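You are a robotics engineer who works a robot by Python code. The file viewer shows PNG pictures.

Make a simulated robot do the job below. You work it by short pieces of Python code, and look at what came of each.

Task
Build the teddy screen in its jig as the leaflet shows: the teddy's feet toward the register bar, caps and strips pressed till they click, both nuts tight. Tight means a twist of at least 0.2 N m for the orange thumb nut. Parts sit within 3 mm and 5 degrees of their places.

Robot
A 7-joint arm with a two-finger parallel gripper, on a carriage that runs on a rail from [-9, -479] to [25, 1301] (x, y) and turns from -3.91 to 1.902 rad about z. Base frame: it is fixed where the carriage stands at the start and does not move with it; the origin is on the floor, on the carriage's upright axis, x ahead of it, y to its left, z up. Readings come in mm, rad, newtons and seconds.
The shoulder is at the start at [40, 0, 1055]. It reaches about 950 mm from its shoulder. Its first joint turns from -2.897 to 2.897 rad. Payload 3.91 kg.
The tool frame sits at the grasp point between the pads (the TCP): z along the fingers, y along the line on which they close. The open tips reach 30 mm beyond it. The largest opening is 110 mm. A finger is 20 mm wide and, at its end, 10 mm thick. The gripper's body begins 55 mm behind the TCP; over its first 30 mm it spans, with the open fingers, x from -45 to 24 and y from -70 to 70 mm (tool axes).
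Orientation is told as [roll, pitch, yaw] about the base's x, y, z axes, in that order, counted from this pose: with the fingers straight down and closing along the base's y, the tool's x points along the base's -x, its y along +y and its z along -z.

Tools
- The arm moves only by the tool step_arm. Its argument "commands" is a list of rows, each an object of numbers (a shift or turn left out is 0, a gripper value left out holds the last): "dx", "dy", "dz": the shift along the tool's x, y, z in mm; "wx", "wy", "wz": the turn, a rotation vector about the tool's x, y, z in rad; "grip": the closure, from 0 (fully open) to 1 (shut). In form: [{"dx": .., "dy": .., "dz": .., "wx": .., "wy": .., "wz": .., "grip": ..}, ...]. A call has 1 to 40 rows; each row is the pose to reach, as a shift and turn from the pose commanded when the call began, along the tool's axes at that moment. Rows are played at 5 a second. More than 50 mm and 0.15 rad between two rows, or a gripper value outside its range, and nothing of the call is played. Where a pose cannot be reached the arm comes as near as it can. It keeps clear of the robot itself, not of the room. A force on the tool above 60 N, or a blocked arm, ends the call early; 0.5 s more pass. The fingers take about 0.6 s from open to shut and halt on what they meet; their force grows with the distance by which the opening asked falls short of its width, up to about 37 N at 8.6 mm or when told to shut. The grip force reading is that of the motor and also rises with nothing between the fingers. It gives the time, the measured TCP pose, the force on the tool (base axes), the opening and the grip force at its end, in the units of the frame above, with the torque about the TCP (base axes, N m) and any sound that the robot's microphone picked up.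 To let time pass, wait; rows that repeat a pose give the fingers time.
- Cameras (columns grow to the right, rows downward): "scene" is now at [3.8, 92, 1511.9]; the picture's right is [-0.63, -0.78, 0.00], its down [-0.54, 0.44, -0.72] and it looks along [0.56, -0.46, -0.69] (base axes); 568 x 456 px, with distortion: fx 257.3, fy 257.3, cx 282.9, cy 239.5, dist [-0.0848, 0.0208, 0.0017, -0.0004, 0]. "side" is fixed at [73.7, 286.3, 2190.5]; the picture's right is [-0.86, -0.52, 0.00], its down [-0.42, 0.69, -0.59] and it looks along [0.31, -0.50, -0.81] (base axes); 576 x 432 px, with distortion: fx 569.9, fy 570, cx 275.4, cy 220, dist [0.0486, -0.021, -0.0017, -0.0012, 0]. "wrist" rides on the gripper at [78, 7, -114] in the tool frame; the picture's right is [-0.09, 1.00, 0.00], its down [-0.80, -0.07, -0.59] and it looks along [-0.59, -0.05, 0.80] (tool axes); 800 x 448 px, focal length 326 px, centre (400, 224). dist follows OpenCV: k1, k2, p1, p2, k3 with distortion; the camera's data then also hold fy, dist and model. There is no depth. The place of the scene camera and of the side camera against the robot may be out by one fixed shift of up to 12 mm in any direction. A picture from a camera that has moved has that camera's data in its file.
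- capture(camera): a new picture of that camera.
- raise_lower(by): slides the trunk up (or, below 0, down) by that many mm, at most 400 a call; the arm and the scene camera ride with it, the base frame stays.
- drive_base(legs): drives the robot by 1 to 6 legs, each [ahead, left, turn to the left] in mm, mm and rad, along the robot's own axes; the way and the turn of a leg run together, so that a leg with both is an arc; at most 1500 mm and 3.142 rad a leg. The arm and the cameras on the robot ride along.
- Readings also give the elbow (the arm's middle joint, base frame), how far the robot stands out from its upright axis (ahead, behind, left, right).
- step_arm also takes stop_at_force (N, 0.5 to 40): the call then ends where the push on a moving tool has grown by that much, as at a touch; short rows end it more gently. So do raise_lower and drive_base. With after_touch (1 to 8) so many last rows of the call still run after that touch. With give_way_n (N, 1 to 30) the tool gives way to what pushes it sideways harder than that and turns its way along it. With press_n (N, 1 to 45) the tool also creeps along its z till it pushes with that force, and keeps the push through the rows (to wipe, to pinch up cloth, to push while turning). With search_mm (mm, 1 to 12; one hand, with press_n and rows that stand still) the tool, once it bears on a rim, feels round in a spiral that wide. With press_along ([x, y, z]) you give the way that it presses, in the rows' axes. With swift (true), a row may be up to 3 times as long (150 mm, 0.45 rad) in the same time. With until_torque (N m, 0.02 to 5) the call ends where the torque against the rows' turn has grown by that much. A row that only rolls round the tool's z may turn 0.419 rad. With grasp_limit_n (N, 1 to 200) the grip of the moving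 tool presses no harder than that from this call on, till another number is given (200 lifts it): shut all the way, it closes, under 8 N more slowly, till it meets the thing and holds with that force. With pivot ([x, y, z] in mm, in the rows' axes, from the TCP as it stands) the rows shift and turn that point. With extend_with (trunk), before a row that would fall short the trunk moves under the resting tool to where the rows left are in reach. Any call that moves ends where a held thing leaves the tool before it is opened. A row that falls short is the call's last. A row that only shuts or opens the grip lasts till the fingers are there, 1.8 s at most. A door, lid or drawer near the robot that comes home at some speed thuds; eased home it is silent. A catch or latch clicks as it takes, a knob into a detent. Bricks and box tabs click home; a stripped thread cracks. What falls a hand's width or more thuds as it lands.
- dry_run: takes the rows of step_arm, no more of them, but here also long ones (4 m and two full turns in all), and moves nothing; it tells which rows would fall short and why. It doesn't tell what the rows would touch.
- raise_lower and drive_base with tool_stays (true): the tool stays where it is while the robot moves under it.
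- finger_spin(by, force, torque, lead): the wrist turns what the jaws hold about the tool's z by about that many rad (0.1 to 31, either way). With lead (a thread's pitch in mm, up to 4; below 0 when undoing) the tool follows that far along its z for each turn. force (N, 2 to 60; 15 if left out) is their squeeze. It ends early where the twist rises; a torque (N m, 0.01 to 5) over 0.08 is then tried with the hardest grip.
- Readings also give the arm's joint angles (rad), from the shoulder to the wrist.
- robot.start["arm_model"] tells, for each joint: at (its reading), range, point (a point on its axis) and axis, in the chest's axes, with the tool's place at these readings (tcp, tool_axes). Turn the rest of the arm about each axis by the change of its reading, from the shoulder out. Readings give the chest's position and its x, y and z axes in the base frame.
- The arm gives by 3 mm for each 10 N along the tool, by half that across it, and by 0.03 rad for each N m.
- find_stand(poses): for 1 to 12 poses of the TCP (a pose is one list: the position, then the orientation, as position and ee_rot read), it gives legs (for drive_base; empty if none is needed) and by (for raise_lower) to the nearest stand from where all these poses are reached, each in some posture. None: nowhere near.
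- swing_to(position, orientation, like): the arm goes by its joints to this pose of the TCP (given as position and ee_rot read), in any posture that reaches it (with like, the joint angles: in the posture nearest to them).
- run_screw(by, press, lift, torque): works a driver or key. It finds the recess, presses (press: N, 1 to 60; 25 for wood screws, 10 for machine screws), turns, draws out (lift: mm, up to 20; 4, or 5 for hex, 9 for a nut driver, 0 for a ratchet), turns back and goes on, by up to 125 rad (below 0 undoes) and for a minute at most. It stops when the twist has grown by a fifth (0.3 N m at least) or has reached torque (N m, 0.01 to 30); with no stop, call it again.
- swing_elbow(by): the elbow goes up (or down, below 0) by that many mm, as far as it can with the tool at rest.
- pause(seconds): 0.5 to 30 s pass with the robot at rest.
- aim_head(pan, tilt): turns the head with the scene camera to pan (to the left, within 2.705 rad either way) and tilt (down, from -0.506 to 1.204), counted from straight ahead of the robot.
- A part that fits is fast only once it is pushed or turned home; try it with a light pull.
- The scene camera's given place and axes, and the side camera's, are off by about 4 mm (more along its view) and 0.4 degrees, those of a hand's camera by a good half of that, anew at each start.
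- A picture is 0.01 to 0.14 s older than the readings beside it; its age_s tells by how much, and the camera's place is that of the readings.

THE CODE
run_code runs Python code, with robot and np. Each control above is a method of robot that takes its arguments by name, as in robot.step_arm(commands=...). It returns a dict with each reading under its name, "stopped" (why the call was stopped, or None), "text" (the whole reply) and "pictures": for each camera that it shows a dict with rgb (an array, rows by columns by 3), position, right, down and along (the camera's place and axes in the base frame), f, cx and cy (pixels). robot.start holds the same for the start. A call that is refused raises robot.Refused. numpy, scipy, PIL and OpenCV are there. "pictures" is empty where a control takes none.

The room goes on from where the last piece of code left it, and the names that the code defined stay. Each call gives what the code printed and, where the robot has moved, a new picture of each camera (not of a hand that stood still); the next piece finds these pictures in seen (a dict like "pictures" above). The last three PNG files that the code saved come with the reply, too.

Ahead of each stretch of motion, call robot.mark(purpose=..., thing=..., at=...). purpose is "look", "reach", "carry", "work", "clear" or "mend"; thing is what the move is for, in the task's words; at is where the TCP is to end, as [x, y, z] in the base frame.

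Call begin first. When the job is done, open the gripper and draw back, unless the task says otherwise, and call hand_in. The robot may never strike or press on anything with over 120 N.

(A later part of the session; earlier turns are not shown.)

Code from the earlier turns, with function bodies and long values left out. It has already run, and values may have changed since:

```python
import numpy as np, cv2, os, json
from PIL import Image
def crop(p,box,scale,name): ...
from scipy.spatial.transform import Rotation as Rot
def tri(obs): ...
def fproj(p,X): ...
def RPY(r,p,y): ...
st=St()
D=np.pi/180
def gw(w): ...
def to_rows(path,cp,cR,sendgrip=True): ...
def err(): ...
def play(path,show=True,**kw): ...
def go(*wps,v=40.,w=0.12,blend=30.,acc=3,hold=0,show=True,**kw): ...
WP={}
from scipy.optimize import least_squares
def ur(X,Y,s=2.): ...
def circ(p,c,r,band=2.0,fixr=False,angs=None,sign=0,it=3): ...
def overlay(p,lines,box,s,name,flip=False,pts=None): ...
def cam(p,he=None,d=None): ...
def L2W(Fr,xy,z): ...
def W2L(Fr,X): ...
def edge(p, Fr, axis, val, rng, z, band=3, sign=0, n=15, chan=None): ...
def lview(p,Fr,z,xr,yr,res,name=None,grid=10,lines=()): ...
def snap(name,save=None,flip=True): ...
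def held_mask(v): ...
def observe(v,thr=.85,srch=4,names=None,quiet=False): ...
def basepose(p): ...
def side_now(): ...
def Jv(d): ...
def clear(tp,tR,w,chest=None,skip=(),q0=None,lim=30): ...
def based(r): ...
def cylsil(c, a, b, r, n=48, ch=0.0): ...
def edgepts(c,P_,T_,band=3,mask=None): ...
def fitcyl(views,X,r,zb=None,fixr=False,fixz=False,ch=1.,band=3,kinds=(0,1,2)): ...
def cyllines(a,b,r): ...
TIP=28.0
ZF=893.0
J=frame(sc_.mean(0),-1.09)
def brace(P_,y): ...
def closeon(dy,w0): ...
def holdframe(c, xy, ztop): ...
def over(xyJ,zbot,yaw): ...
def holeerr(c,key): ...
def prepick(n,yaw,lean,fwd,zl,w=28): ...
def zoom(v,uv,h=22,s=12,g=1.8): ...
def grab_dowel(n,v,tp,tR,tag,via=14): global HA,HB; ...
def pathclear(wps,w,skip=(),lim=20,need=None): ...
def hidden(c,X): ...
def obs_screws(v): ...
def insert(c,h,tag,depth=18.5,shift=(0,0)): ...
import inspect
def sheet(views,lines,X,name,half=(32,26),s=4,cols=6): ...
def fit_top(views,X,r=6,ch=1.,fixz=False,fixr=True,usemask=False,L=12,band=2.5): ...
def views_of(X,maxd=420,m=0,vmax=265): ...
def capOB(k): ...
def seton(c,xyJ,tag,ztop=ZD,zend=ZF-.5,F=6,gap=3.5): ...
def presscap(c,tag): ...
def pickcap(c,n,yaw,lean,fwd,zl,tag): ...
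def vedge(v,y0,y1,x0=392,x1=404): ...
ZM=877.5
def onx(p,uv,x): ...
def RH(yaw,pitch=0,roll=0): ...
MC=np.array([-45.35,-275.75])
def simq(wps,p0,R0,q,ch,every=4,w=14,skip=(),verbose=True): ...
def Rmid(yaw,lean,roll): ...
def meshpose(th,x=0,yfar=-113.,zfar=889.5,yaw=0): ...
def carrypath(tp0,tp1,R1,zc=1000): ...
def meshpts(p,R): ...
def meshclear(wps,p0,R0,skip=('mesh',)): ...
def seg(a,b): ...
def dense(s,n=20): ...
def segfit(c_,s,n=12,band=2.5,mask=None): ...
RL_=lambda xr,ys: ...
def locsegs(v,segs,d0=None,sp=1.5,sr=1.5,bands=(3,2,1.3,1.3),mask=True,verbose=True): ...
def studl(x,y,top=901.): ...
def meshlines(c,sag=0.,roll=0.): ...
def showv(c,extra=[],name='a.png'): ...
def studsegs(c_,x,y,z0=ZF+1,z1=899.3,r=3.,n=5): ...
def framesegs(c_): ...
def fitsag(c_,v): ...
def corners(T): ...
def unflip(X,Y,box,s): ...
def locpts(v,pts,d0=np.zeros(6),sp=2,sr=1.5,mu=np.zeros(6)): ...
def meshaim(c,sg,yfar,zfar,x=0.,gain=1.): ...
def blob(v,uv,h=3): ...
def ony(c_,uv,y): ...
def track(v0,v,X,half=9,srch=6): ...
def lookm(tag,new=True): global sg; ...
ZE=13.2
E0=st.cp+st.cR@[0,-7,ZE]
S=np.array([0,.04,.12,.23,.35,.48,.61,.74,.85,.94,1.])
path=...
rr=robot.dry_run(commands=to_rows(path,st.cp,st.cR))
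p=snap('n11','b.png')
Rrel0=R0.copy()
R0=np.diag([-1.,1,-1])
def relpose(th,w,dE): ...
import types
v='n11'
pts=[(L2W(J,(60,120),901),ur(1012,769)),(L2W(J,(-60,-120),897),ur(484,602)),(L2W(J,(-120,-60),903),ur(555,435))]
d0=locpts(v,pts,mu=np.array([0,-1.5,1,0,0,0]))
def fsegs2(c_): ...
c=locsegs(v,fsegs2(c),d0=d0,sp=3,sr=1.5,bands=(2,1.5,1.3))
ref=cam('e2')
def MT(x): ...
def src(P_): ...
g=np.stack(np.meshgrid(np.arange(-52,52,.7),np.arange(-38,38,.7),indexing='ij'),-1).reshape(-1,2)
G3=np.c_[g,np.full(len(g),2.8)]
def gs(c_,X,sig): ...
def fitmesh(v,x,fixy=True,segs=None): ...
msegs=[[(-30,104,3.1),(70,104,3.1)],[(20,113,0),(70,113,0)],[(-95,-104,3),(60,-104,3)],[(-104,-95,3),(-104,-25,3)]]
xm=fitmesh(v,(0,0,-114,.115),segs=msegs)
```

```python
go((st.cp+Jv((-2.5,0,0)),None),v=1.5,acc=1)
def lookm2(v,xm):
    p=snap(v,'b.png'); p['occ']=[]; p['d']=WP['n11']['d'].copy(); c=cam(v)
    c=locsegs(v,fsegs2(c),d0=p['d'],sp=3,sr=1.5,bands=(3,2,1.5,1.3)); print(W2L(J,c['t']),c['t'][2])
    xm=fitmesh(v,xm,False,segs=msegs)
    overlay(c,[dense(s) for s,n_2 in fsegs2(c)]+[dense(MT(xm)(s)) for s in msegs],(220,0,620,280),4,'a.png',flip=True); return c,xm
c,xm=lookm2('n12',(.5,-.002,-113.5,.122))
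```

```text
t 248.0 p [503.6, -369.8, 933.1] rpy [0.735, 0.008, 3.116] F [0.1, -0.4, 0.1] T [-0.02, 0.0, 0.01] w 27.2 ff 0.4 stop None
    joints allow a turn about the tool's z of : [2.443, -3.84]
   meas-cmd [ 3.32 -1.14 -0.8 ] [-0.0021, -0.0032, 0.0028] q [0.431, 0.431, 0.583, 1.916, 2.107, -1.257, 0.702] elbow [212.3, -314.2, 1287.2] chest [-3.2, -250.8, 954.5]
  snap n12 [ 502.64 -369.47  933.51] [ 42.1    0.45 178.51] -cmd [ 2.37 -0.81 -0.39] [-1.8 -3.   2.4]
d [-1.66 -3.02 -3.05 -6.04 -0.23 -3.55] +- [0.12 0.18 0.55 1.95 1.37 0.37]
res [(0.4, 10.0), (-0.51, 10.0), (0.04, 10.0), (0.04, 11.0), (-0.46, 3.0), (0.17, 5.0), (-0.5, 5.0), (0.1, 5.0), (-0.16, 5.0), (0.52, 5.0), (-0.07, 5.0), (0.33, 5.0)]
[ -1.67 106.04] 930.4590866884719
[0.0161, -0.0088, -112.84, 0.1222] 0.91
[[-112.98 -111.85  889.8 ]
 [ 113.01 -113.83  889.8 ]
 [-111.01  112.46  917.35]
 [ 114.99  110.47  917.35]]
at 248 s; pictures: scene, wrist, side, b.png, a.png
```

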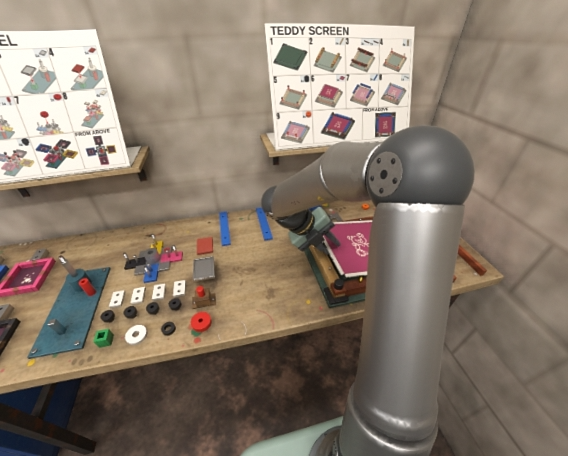

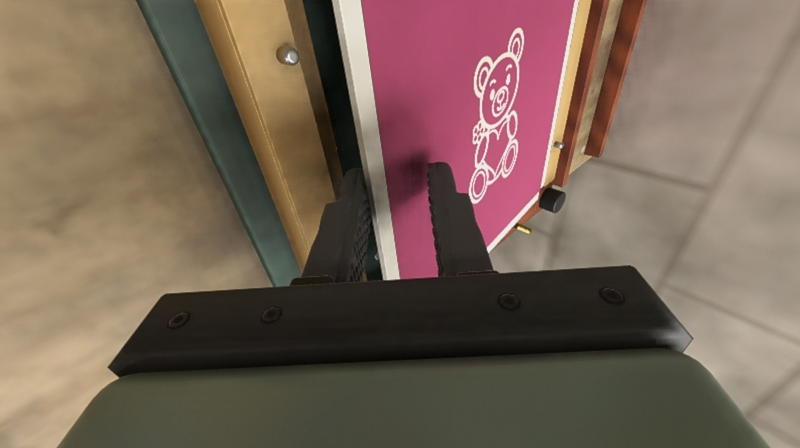

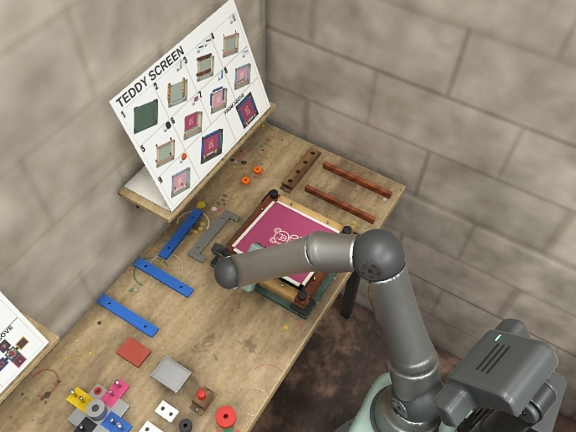

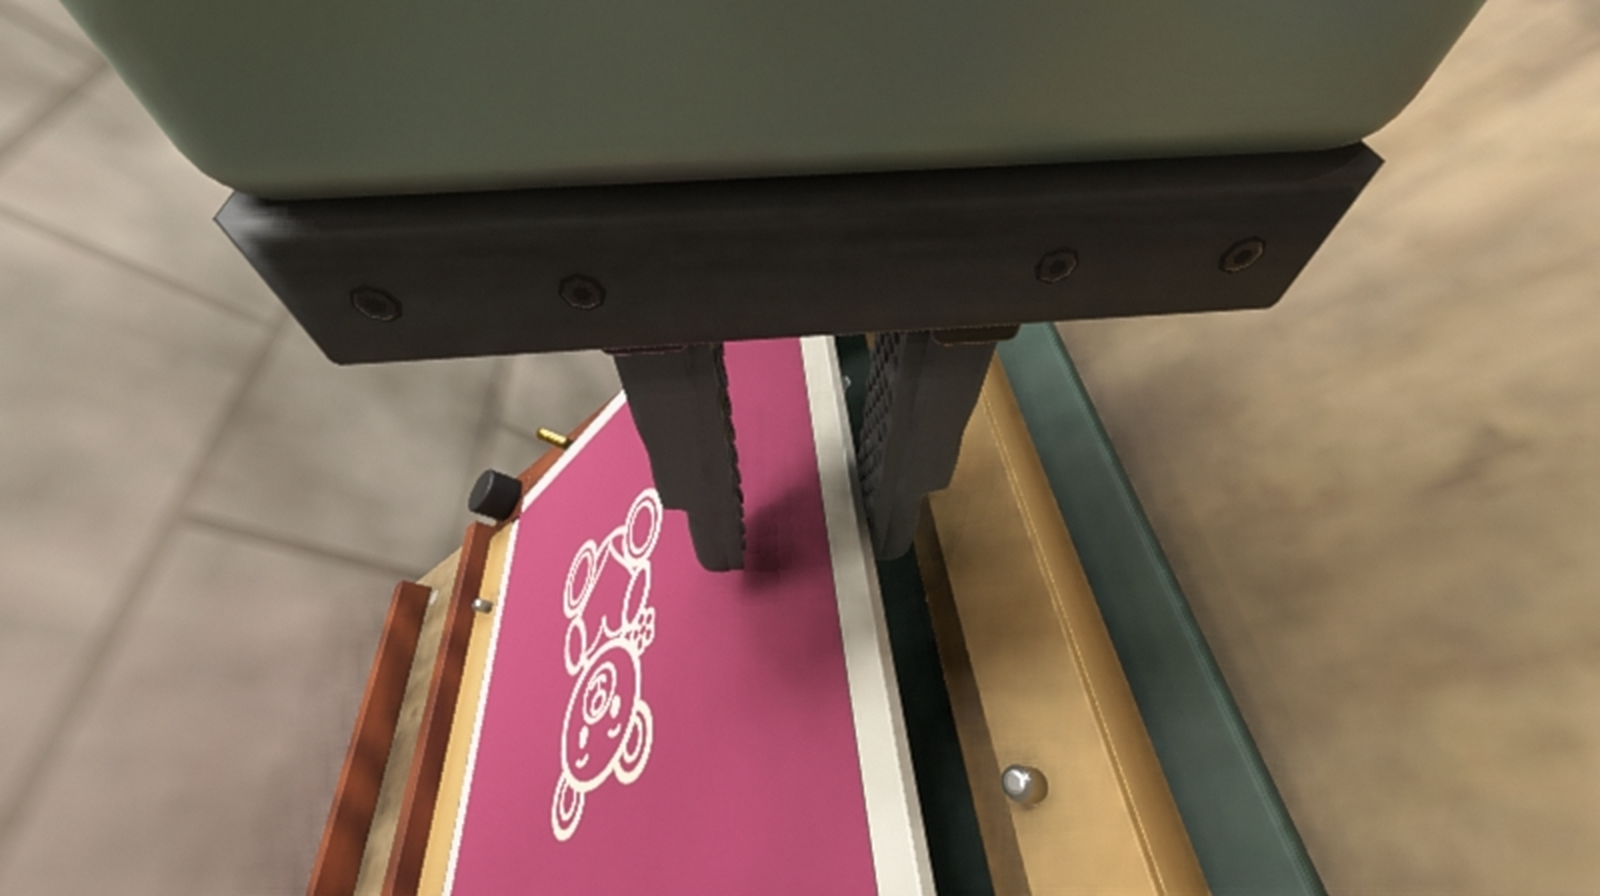

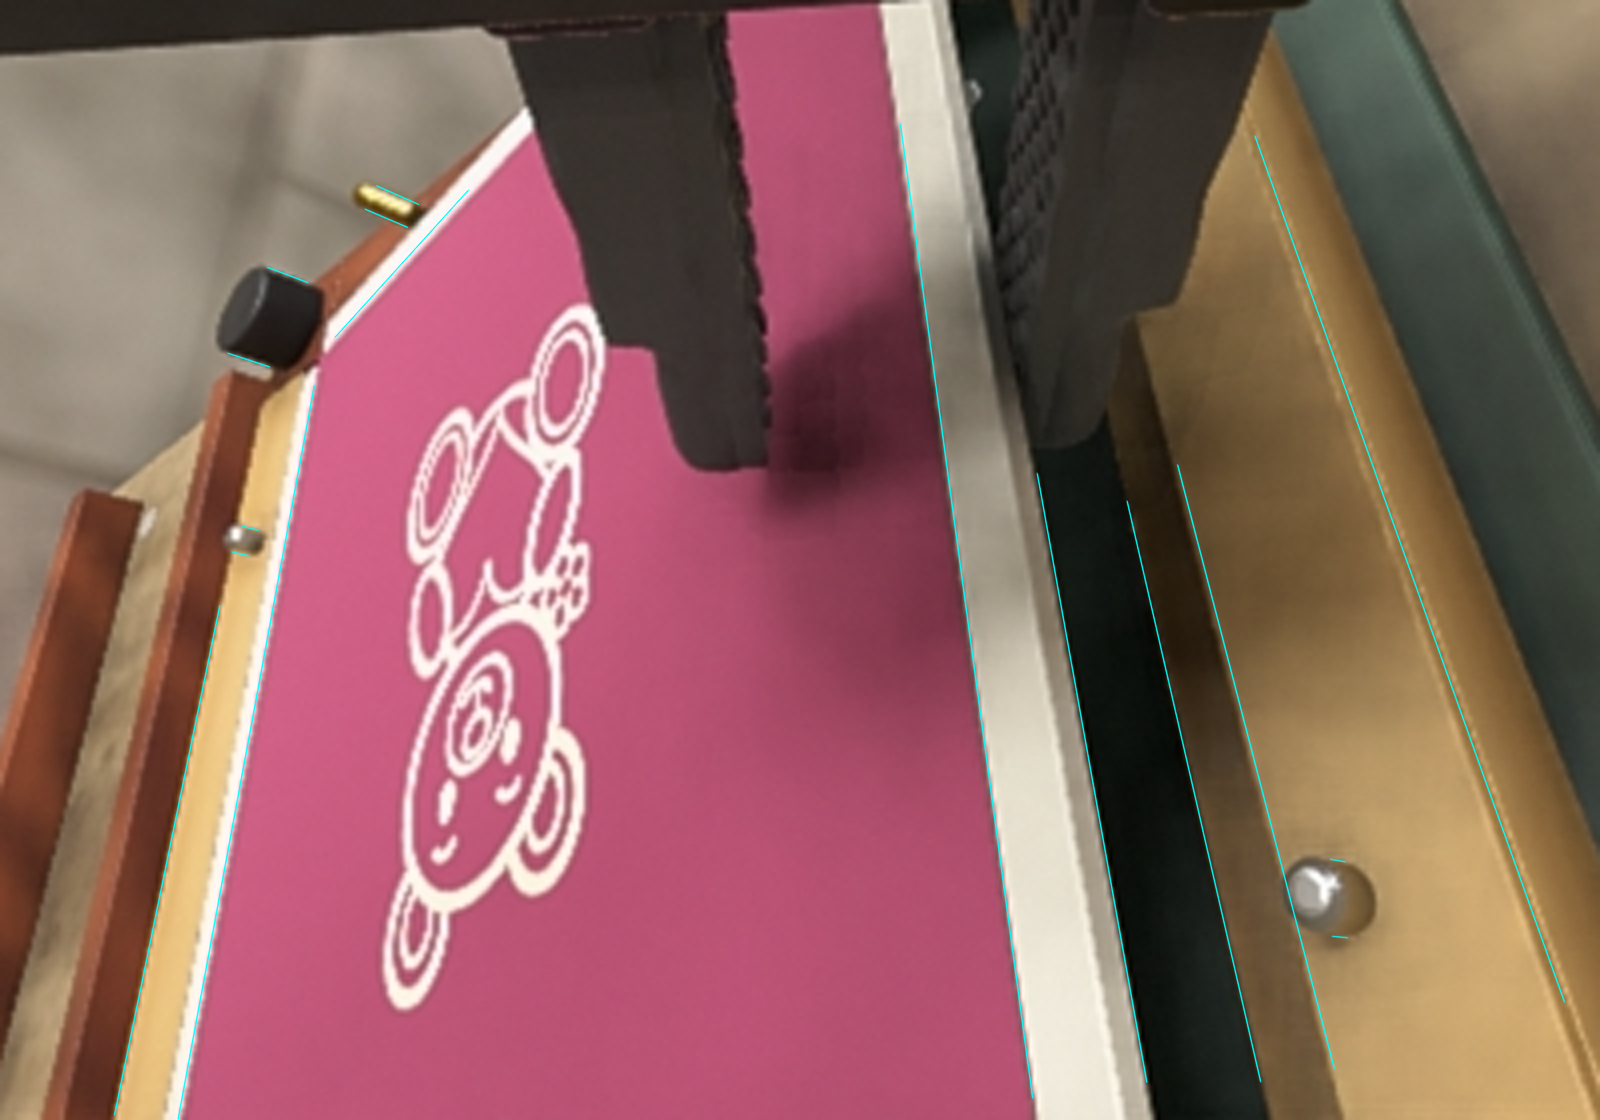

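```python
for v in ['n11','n12']:
    cc=cam(v)
    print(v,'rail outer',edge(cc,J,1,-135,(-50,70),ZF,band=3,n=25),edge(cc,J,1,-135,(-100,70),ZF,band=3,n=25),'pine/white',edge(cc,J,1,-113.5,(-98,70),ZF,band=3.5,n=30),'white/pink',edge(cc,J,1,-104.5,(-98,70),ZF+1,band=3.5,n=30))
    print('   near in',edge(cc,J,1,102,(-40,72),919.3,band=3,n=30),'near out',edge(cc,J,1,111.3,(15,72),917.3,band=1.5,n=20),'rim',edge(cc,J,1,114.2,(15,75),ZF,band=1.5,n=20),'ledge',edge(cc,J,1,105.2,(15,75),889.6,band=1.5,n=20),'rail outer',edge(cc,J,1,134.6,(-50,75),ZF,band=1.5,n=30,sign=-1))
    print('   front bar in',edge(cc,J,0,-104,(-98,-60),896.5,band=4,n=12))
a=lview(cam('n12'),J,ZF+.5,(-140,90),(-145,-60),.22,None,grid=10); b_=lview(cam('n12'),J,ZF,(-140,90),(90,145),.22,None,grid=10)
Image.fromarray(np.hstack([b_,a])).save('a.png')
sd=side_now(); crop(sd,(205,175,365,325),8,'b.png')
```

```text
n11 rail outer (np.float64(-133.89), np.float64(0.11), 0.34) (np.float64(-133.83), np.float64(0.34), 0.75) pine/white (np.float64(-112.15), np.float64(0.14), 0.4) white/pink (np.float64(-103.18), np.float64(-0.4), 0.27)
   near in (np.float64(101.72), np.float64(-0.15), 0.05) near out (np.float64(110.72), np.float64(-0.08), 0.02) rim (np.float64(113.83), np.float64(0.37), 0.07) ledge (np.float64(105.21), np.float64(0.31), 0.05) rail outer (np.float64(134.46), np.float64(-0.21), 0.44)
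   front bar in (np.float64(-102.5), np.float64(-9.51), 0.4)
n12 rail outer (np.float64(-134.07), np.float64(0.29), 0.4) (np.float64(-133.79), np.float64(-0.07), 0.45) pine/white (np.float64(-111.83), np.float64(-0.61), 0.51) white/pink (np.float64(-103.34), np.float64(0.06), 0.49)
   near in (np.float64(101.85), np.float64(-0.11), 0.05) near out (np.float64(110.82), np.float64(-0.12), 0.02) rim (np.float64(113.84), np.float64(0.28), 0.04) ledge (np.float64(105.21), np.float64(0.33), 0.05) rail outer (np.float64(134.52), np.float64(-0.33), 0.42)
   front bar in (np.float64(-102.71), np.float64(-10.47), 0.33)
at 248 s; pictures: a.png, b.png
```

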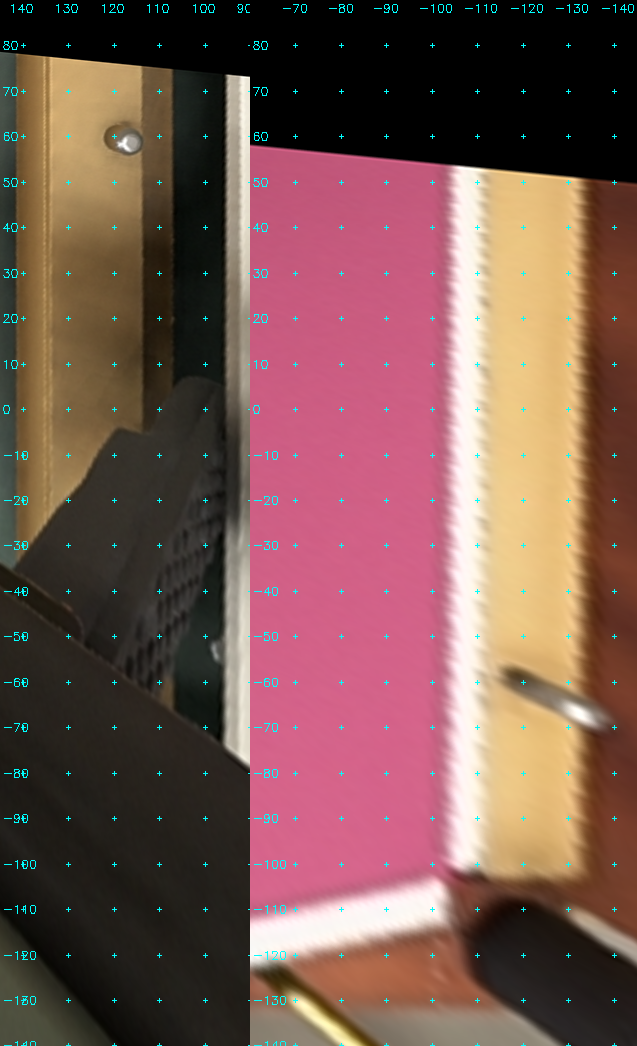

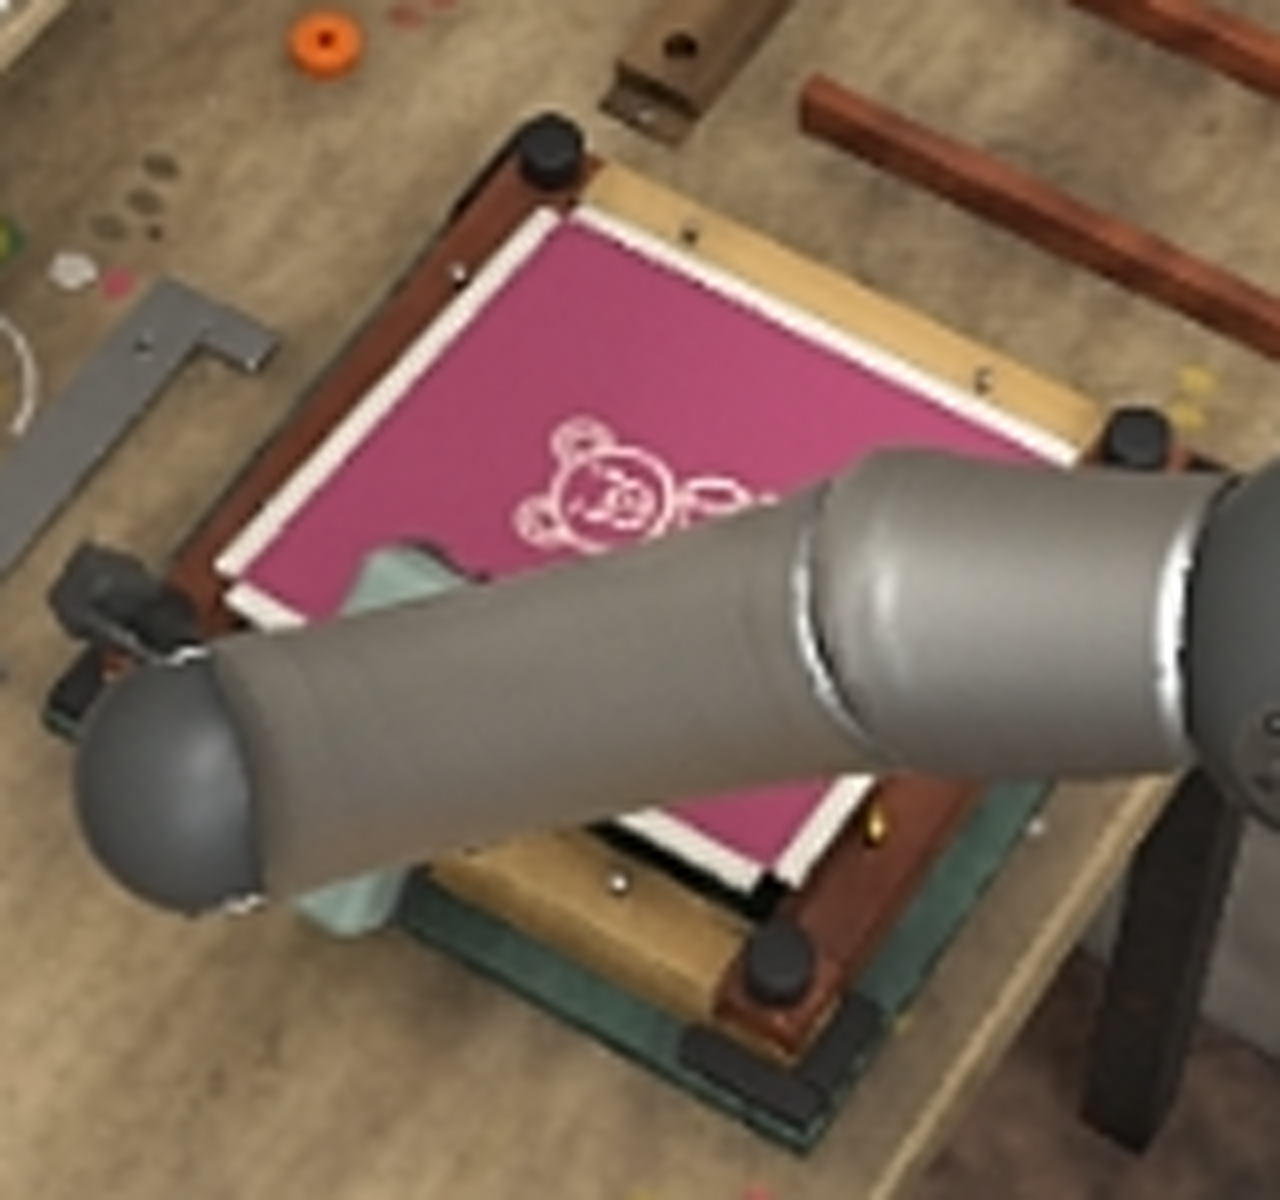

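```python
def fsegs3(c_):
    return [(seg((15,114.0,ZF-.15),(74,114.0,ZF-.15)),14),(seg((15,105.1,889.7),(74,105.1,889.7)),14),(seg((-50,-134.7,ZF-.2),(45,-134.7,ZF-.2)),16)]+studsegs(c_,60,120,z1=897)+studsegs(c_,-60,-120,z1=898)+studsegs(c_,-120,-60,z0=897,z1=908)+studsegs(c_,-120,-120,z0=896,z1=907,r=11.75)
def MT(x):
    R=Rot.from_rotvec([0,0,x[1]]).as_matrix()@np.c_[Jv((1,0,0)),Jv((0,1,0)),[0,0,1.]]@Rot.from_rotvec([x[3],0,0]).as_matrix()@Rot.from_rotvec([0,x[4] if len(x)>4 else 0,0]).as_matrix()
    o=L2W(J,(x[0],x[2]),889.8+(x[5] if len(x)>5 else 0))
    return lambda P_:(np.array(P_,float)+[0,113,0])@R.T+o
def fitmesh6(v,x,segs):
    c_=cam(v); m=held_mask(v); x=np.array(x,float); H=np.diag([.1,5e-4,.1,5e-4,5e-4,.1][:len(x)])
    for sig,band in ((1.5,2),(1,1.5),(.8,1.3)):
        A=gs(ref,src(G3),sig); uv=fproj(c_,MT(x)(G3)); ok=(m[np.clip(uv[:,1].astype(int),0,447),np.clip(uv[:,0].astype(int),0,799)]>0)&(uv[:,1]>2); A=(A[ok]-A[ok].mean())/A[ok].std()
        E=[segfit(c_,MT(x)(s),24,band,m)[1:] for s in segs]
        def f(y):
            B=gs(c_,MT(y)(G3[ok]),sig); B=(B-B.mean())/B.std()
            return np.concatenate([(A-B)*.12]+[((fproj(c_,dense(MT(y)(s),24))-e)*nr).sum(1)*w*1.5 for s,(e,nr,w) in zip(segs,E)])
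        s_=least_squares(f,x,x_scale=np.diag(H)*10,jac=lambda y:np.stack([(f(y+h_)-f(y-h_))/(2*h_.sum()) for h_ in H],1)); x=s_.x
    P_=MT(x)([(-113,-113,0),(113,-113,0),(-113,113,0),(113,113,0)]); print(x.round(4).tolist(),'+-',(np.sqrt(np.diag(np.linalg.inv(s_.jac.T@s_.jac)))*.4).round(4).tolist()); print(np.c_[W2L(J,P_),P_[:,2]]); return x
msegs=[[(-40,104,3.1),(72,104,3.1)],[(15,112.9,0.1),(72,112.9,0.1)],[(-98,-104,2.9),(50,-104,2.9)],[(-104,-98,2.9),(-104,-25,2.9)],[(-112.9,-98,3),(-112.9,-25,3)]]
for v in ['n11','n12']:
    c=locsegs(v,fsegs3(cam(v)),d0=WP[v]['d'],sp=3,sr=1.5,bands=(1.5,1.3,1.3)); print(W2L(J,c['t']),c['t'][2])
    fitmesh6(v,(0,-.004,-113,.122,0,0),msegs)
```

```text
d [-1.13 -1.91  0.6   4.64 -1.32 -1.69] +- [0.17 0.28 0.8  2.7  1.85 0.4 ]
res [(-0.24, 14.0), (0.28, 14.0), (-0.05, 16.0), (-0.05, 4.0), (0.06, 5.0), (-0.23, 5.0), (0.05, 5.0), (-0.37, 5.0), (0.31, 5.0), (-0.03, 5.0), (0.25, 5.0)]
[  1.2  107.92] 934.6267221769965
[1.2584, 0.001, -113.4857, 0.1267, -0.0014, -0.2322] +- [0.0964, 0.0006, 0.1432, 0.0006, 0.0005, 0.0604]
[[-111.74 -113.58  889.41]
 [ 114.26 -113.39  889.72]
 [-111.97  110.61  917.98]
 [ 114.03  110.8   918.29]]
d [-0.96 -1.6   0.77  6.23 -1.21 -1.95] +- [0.18 0.31 0.93 3.11 1.78 0.46]
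res [(-0.25, 13.8), (0.29, 14.0), (-0.05, 16.0), (-0.15, 2.8), (0.07, 5.0), (-0.3, 5.0), (0.08, 5.0), (-0.41, 5.0), (0.33, 5.0), (-0.04, 5.0), (0.3, 5.0)]
[ -0.99 107.47] 934.2724447606076
[0.5665, 0.0018, -113.225, 0.1279, -0.0023, -0.1185] +- [0.0943, 0.0006, 0.1405, 0.0006, 0.0005, 0.0592]
[[-112.43 -113.39  889.42]
 [ 113.57 -113.06  889.94]
 [-112.83  110.76  918.25]
 [ 113.17  111.09  918.78]]
at 248 s; pictures: none, as the robot has not moved
```

```python
robot.mark(purpose='clear',thing='mesh',at=(st.p+Jv((0,19,0))+[0,0,-2]).round(1).tolist())
r=go((st.cp+Jv((0,4,0))+[0,0,-2],None),(st.cp+Jv((0,19,0))+[0,0,-2],None),v=3.5,acc=1,blend=1)
p=snap('n13','b.png'); p['occ']=[]; p['d']=WP['n12']['d'].copy()
c=locsegs('n13',fsegs3(cam('n13'))[2:]+[(seg((15,114.0,ZF-.15),(74,114.0,ZF-.15)),4)],d0=p['d'],sp=2,sr=1.5,bands=(3,2,1.3)); print(W2L(J,c['t']),c['t'][2])
msegs=[[(-40,104,3.1),(72,104,3.1)],[(-98,-104,2.9),(50,-104,2.9)],[(-104,-98,2.9),(-104,-25,2.9)]]
xm=fitmesh6('n13',(0,0,-113.3,0,0,0),msegs)
sd=side_now(); crop(sd,(205,175,365,325),7,'a.png')
```

```text
t 249.7 p [502.7, -350.0, 933.2] rpy [0.735, 0.008, 3.116] F [0.9, 0.5, -0.4] T [-0.01, 0.0, -0.01] w 27.2 ff 0.1 stop None
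    joints allow a turn about the tool's z of : [2.269, -3.84]
   meas-cmd [ 2.06 -0.34  1.3 ] [-0.0021, -0.0032, 0.0028] q [0.396, 0.438, 0.593, 1.913, 2.121, -1.283, 0.731] elbow [220.7, -303.4, 1287.7] chest [-3.2, -250.7, 954.5]
  snap n13 [ 502.45 -349.55  932.51] [ 42.09   0.41 178.46] -cmd [1.81 0.11 0.61] [-1.7 -2.4  1.6]
d [-0.69 -1.57  0.57  4.83 -0.64 -0.66] +- [0.14 0.38 0.83 2.51 1.53 0.61]
res [(-0.04, 16.0), (-0.22, 5.0), (0.27, 5.0), (-0.24, 5.0), (0.3, 5.0), (-0.43, 5.0), (0.23, 5.0), (-0.14, 5.0), (0.24, 5.0), (0.08, 3.0)]
[ -1.3  127.42] 933.0830017508587
[0.4064, 0.0009, -113.9432, 0.0072, -0.0014, -0.4137] +- [0.1234, 0.0008, 0.165, 0.0008, 0.0006, 0.0682]
[[-112.59 -114.04  889.23]
 [ 113.41 -113.84  889.54]
 [-112.8   111.95  890.85]
 [ 113.2   112.15  891.16]]
at 250 s; pictures: scene, wrist, side, b.png, a.png
```

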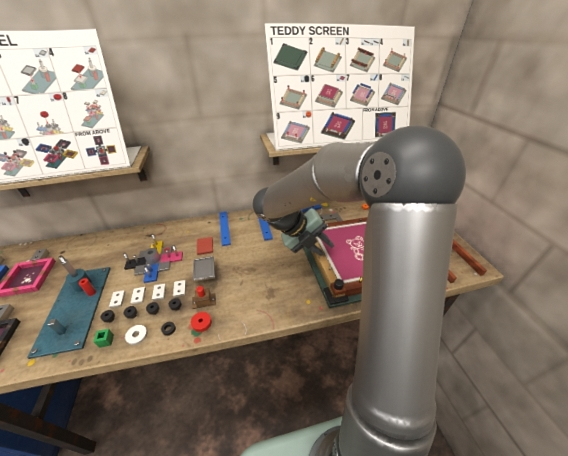

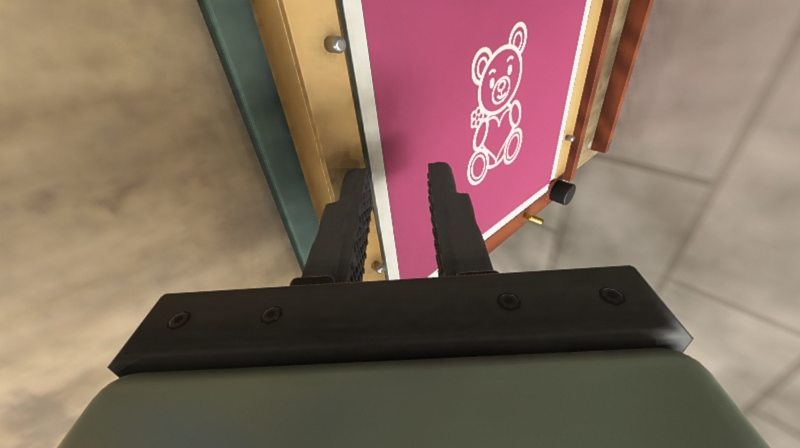

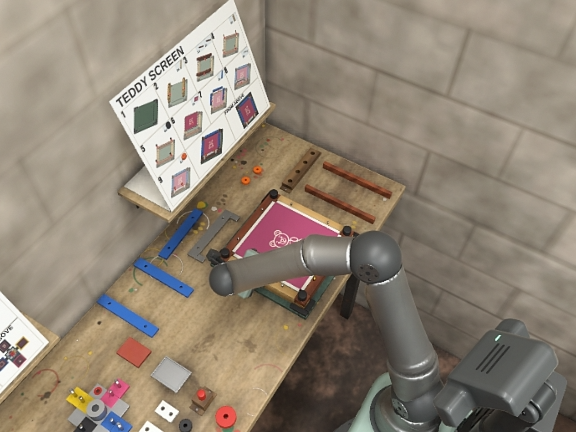

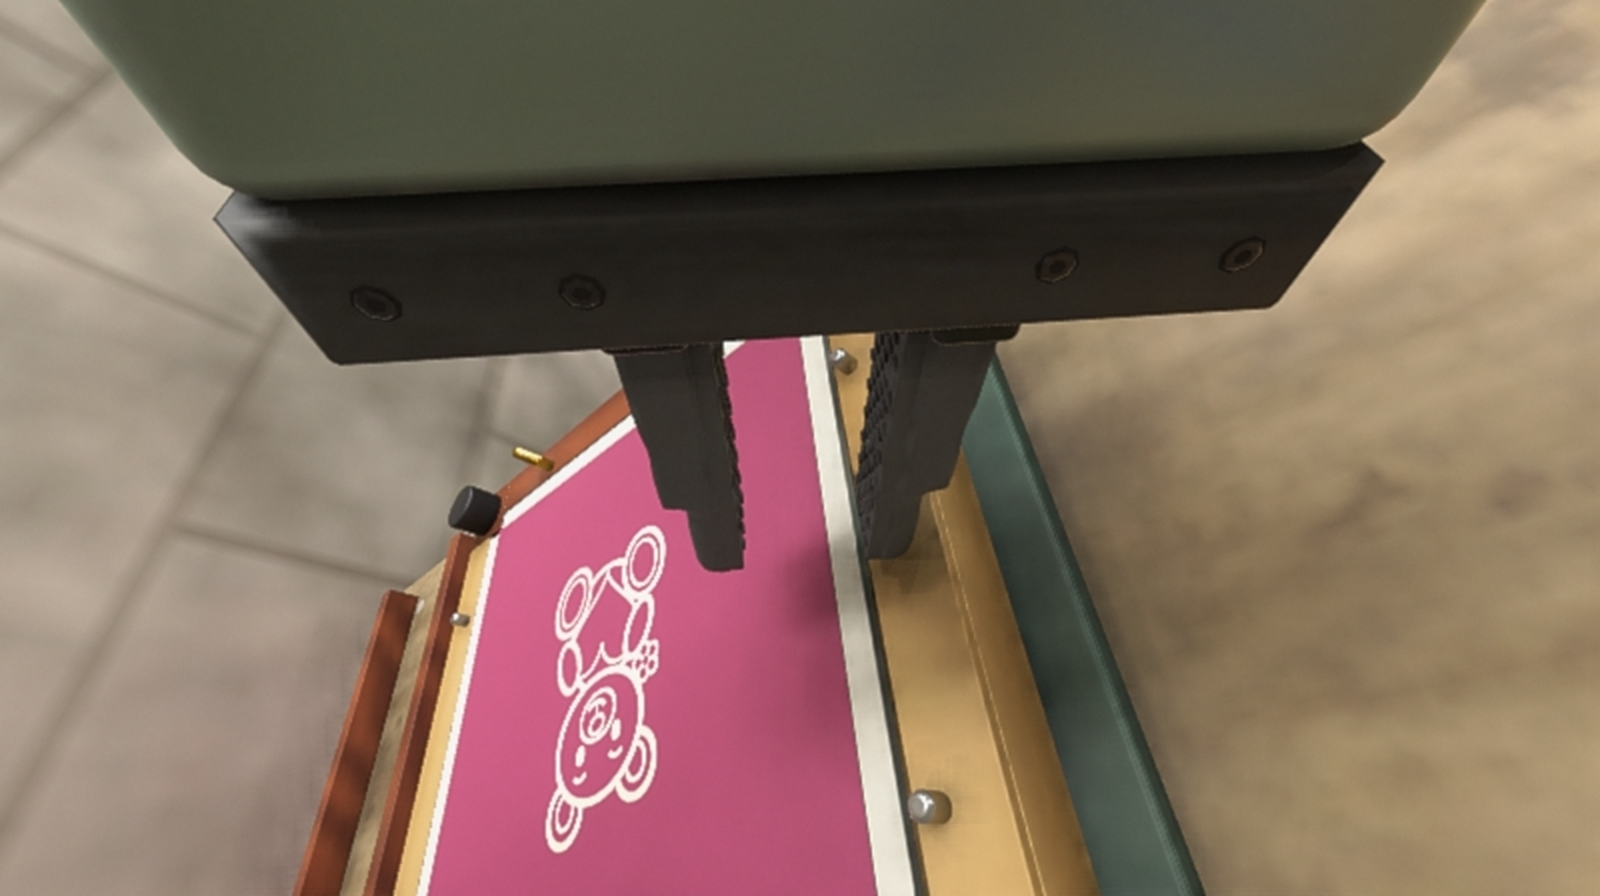

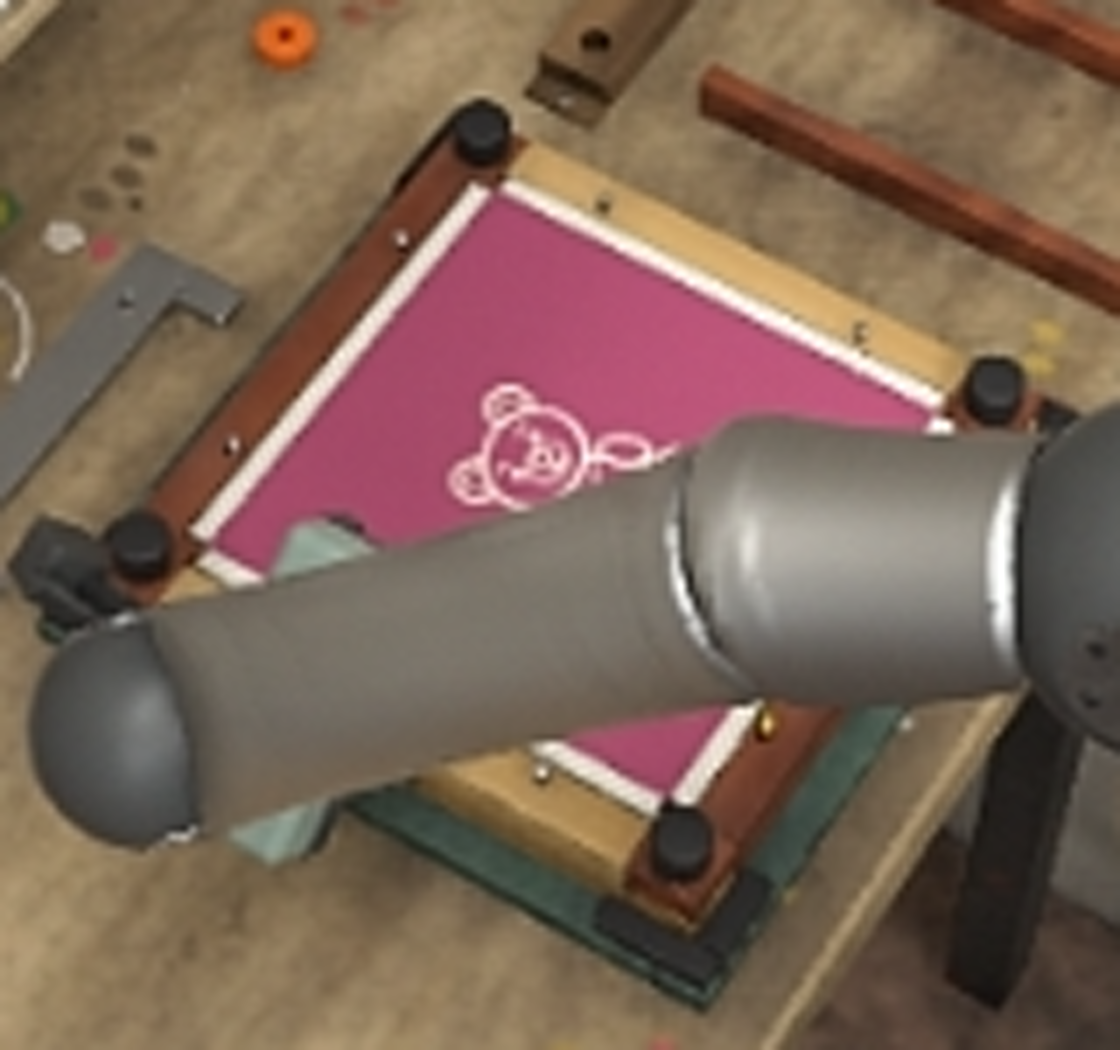

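```python
cc=cam('n13'); print(W2L(J,cc['position']),cc['position'][2])
print('white/pink',edge(cc,J,1,103,(15,72),ZF,band=2.5,n=20,sign=1),'bar outer',edge(cc,J,1,111.5,(15,72),ZF,band=2.5,n=20,sign=-1),'rim',edge(cc,J,1,114,(15,52),ZF,band=2,n=20,sign=1))
a=lview(cc,J,ZF,(10,75),(98,140),.08,None,grid=5); b_=lview(cc,J,ZF,(-135,-60),(-135,-60),.1,None,grid=5)
Image.fromarray(np.hstack([a[:750],b_[:750]])).save('a.png')
```

```text
[ 76.97 195.21] 1020.9195237633094
white/pink (np.float64(102.31), np.float64(-0.08), 0.06) bar outer (np.float64(111.03), np.float64(0.05), 0.02) rim (np.float64(114.15), np.float64(0.29), 0.04)
at 250 s; pictures: a.png
```

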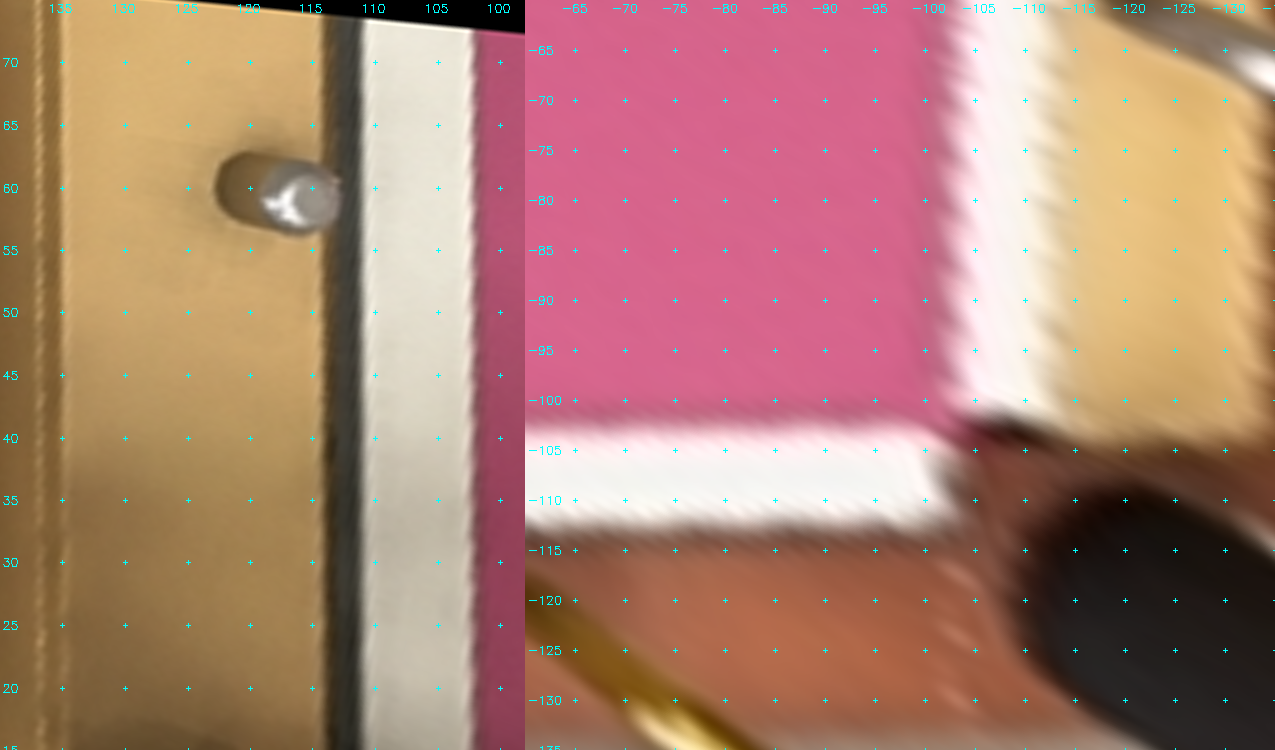

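```python
NOSCREW=True
for nm,X in [('b1',(750,-96,859)),('b2',(738,-233,859)),('b3',(783,-375,859)),('bar',(712,-415,859))]: print(nm,views_of(X,480))
ims=[lview(cam(v),J,858.5,(140,340),(-50,420),.3,None,grid=20) for v in ['b1','i4']]
Image.fromarray(np.vstack(ims)).save('a.png')
```

```text
b1 [('h3', 418, 45, 18), ('h4a', 414, 45, 15), ('h4b', 409, 45, 13), ('h5', 405, 45, 12), ('h6', 405, 45, 12), ('h7', 419, 45, 17), ('i4', 406, 45, 19), ('i5a', 400, 44, 18), ('i5b', 396, 45, 16), ('i6', 396, 44, 16), ('i7', 396, 45, 16)]
b2 [('h3', 330, 29, 23), ('h4a', 325, 29, 20), ('h4b', 318, 28, 16), ('h5', 315, 28, 16), ('h6', 315, 28, 16), ('h7', 331, 28, 21), ('i4', 321, 27, 25), ('i5a', 315, 27, 24), ('i5b', 309, 27, 21), ('i6', 309, 27, 21), ('i7', 310, 27, 21)]
b3 [('b1', 455, 30, 38), ('g3', 384, 31, 20), ('g4a', 381, 32, 18), ('g4b', 373, 31, 15), ('g5', 372, 31, 15), ('g6', 372, 32, 15), ('h3', 336, 1, 22), ('h4a', 331, 1, 19), ('h4b', 325, 1, 16), ('h5', 322, 0, 15), ('h6', 322, 0, 15), ('h7', 338, 0, 21), ('i1', 272, 47, 22), ('i2', 256, 48, 16), ('i3', 257, 48, 16), ('i4', 333, -1, 24), ('i5a', 328, -2, 23), ('i5b', 322, -1, 20), ('i6', 322, -1, 20), ('i7', 322, -1, 20), ('j1', 353, 45, 26), ('m4', 359, 29, 16), ('m6', 355, 29, 14), ('m7', 358, 29, 14), ('m8', 354, 28, 12), ('n0', 398, 28, 19), ('n1', 398, 27, 19)]
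bar [('b1', 394, 30, 45), ('d2', 433, -14, 37), ('d5', 250, 55, 45), ('d6', 243, 56, 43), ('d7', 240, 57, 42), ('d8', 240, 57, 41), ('e1', 475, 13, 44), ('e2', 449, 30, 31), ('g3', 309, 32, 25), ('g4a', 305, 32, 23), ('g4b', 295, 32, 19), ('g5', 294, 32, 19), ('g6', 294, 32, 19), ('h3', 274, -8, 28), ('h4a', 267, -7, 24), ('h4b', 260, -8, 20), ('h5', 257, -8, 19), ('h6', 257, -8, 20), ('h7', 276, -8, 26), ('i4', 274, -11, 30), ('i5a', 269, -12, 28), ('i5b', 261, -12, 26), ('i6', 261, -12, 25), ('i7', 261, -12, 26), ('j1', 286, 50, 33), ('j2', 266, 51, 26), ('j3', 266, 50, 26), ('m4', 282, 29, 21), ('m5a', 276, 29, 20), ('m5b', 277, 29, 19), ('m6', 277, 29, 18), ('m7', 280, 28, 18), ('m8', 275, 28, 15)]
at 250 s; pictures: a.png
```

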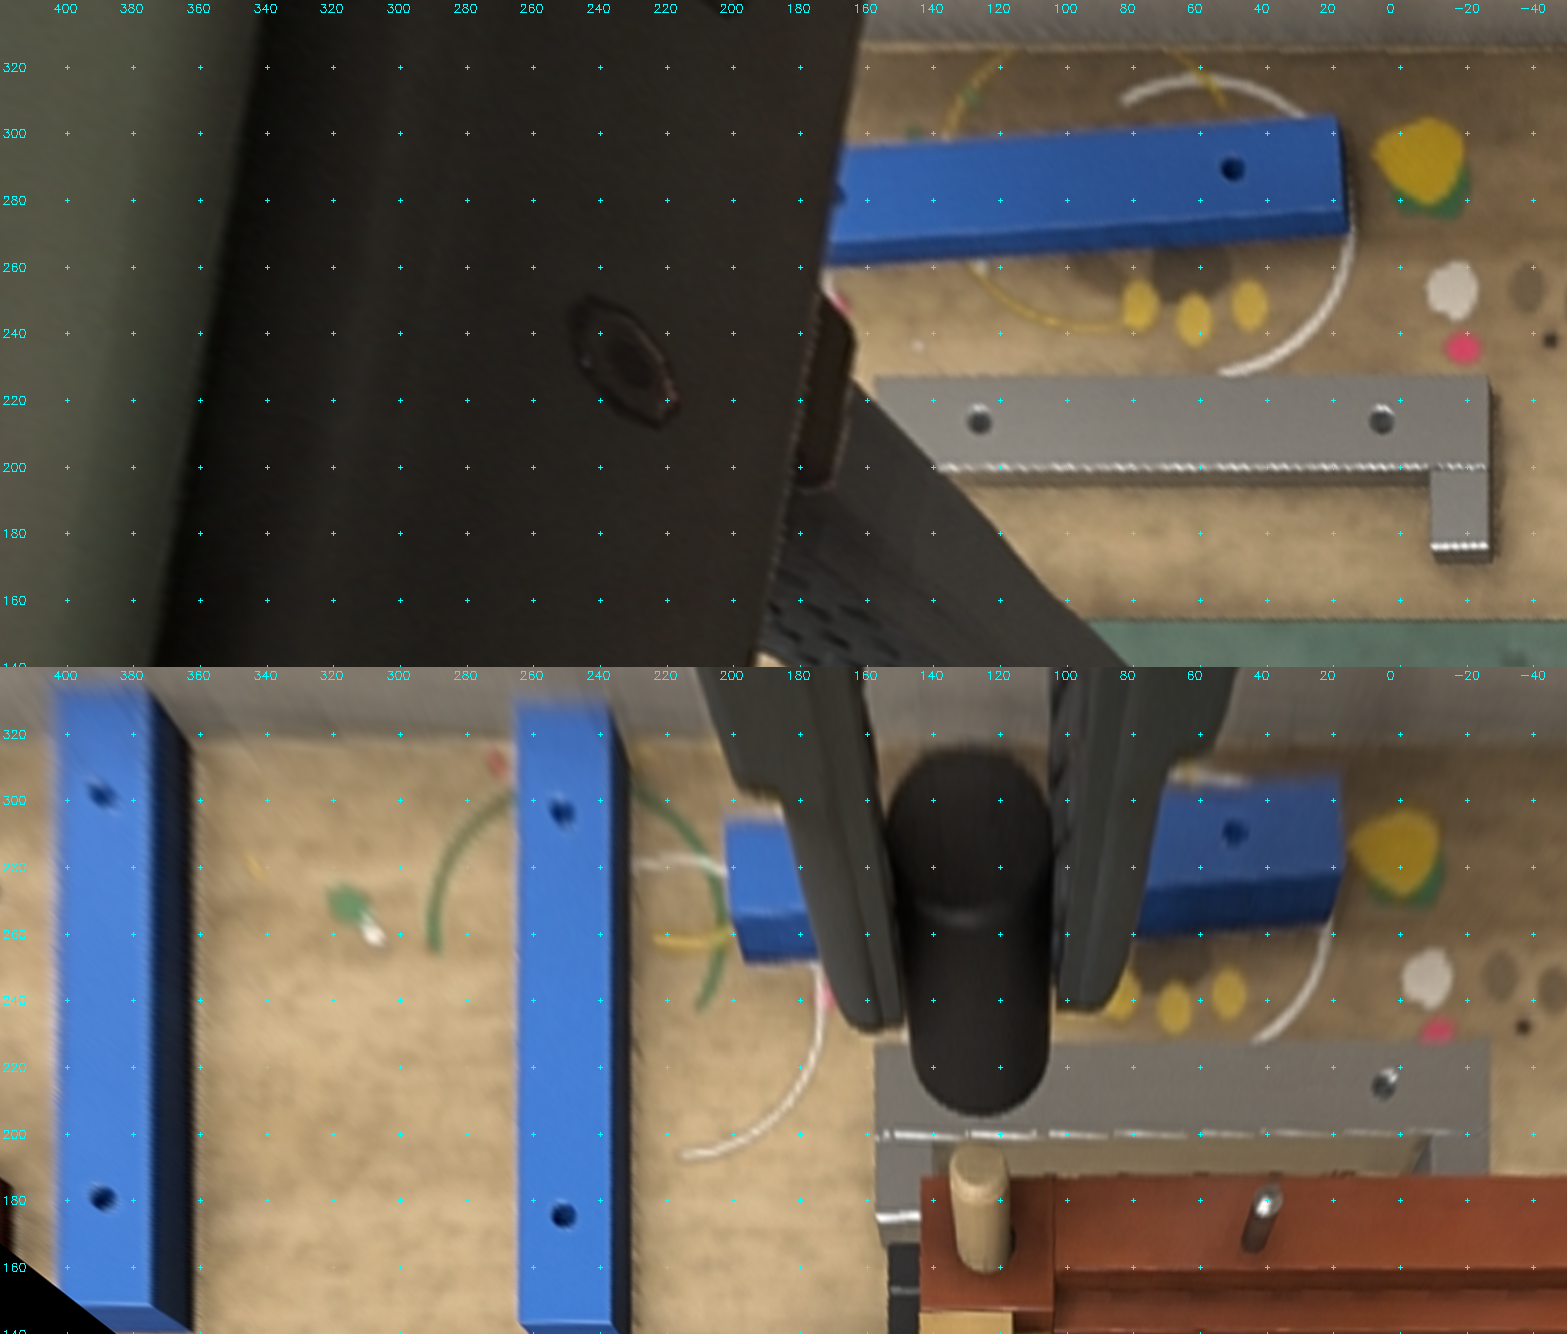

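```python
def hole3(views,xyJ,z,r=3.3):
    for it in range(3):
        obs=[]
        for v in views:
            cc=cam(v); h,rr,e=circ(cc,L2W(J,xyJ,z),r,sign=0,band=2 if it==0 else 1.3); obs.append((cc,fproj(cc,h)[0],rr))
        if len(views)>1: X,res=tri([(o[0],o[1]) for o in obs])
        else: X,res=h,0
        xyJ=W2L(J,X); z=X[2]
    return X,[round(float(o[2]),2) for o in obs],res
for nm,views,xy,z in [('b3 right',['b1','i1','j1','i2'],(289.5,50),859),('b3 left',['j1','h7'],(281.5,169.5),859),('bar right',['b1','i1','j1','j2','i2'],(213.7,5.7),858.3),('bar left',['b1','d5','d7','j1'],(213.3,125.7),858.3),
                      ('b2 near',['i4','h7','i5b'],(175,251),859),('b1 near',['i4','h7','i5b'],(180,389),859)]:
    X,rr,res=hole3(views,xy,z); print(nm,W2L(J,X),round(X[2],2),rr,res)
```

```text
b3 right [288.18  49.85] 859.32 [3.42, 3.51, 3.44, 3.56] [array([0.3, 0. ]), array([-0.1,  0.1]), array([-0.2,  0.1]), array([0.1, 0.2])]
b3 left [280.33 170.28] 858.77 [3.53, 3.33] [array([-0.1, -0.2]), array([0. , 0.1])]
bar right [212.65   5.45] 859.23 [3.56, 3.78, 3.65, 3.58, 3.69] [array([0.2, 0. ]), array([ 0., -0.]), array([-0.2,  0.2]), array([-0.3,  0.3]), array([ 0.7, -0.4])]
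bar left [212.72 125.64] 858.38 [3.36, 2.92, 3.27, 3.33] [array([ 0.2, -0.5]), array([0.3, 0.9]), array([-0.5,  0.3]), array([-1. , -0.1])]
b2 near [176.02 251.25] 858.11 [3.58, 3.46, 3.47] [array([-0. , -0.1]), array([-0.2,  0.6]), array([ 0.2, -0.6])]
b1 near [180.49 388.89] 858.64 [3.45, 3.28, 3.45] [array([-0.,  0.]), array([-0.7,  0.6]), array([ 0.7, -0.7])]
at 250 s; pictures: none, as the robot has not moved
```

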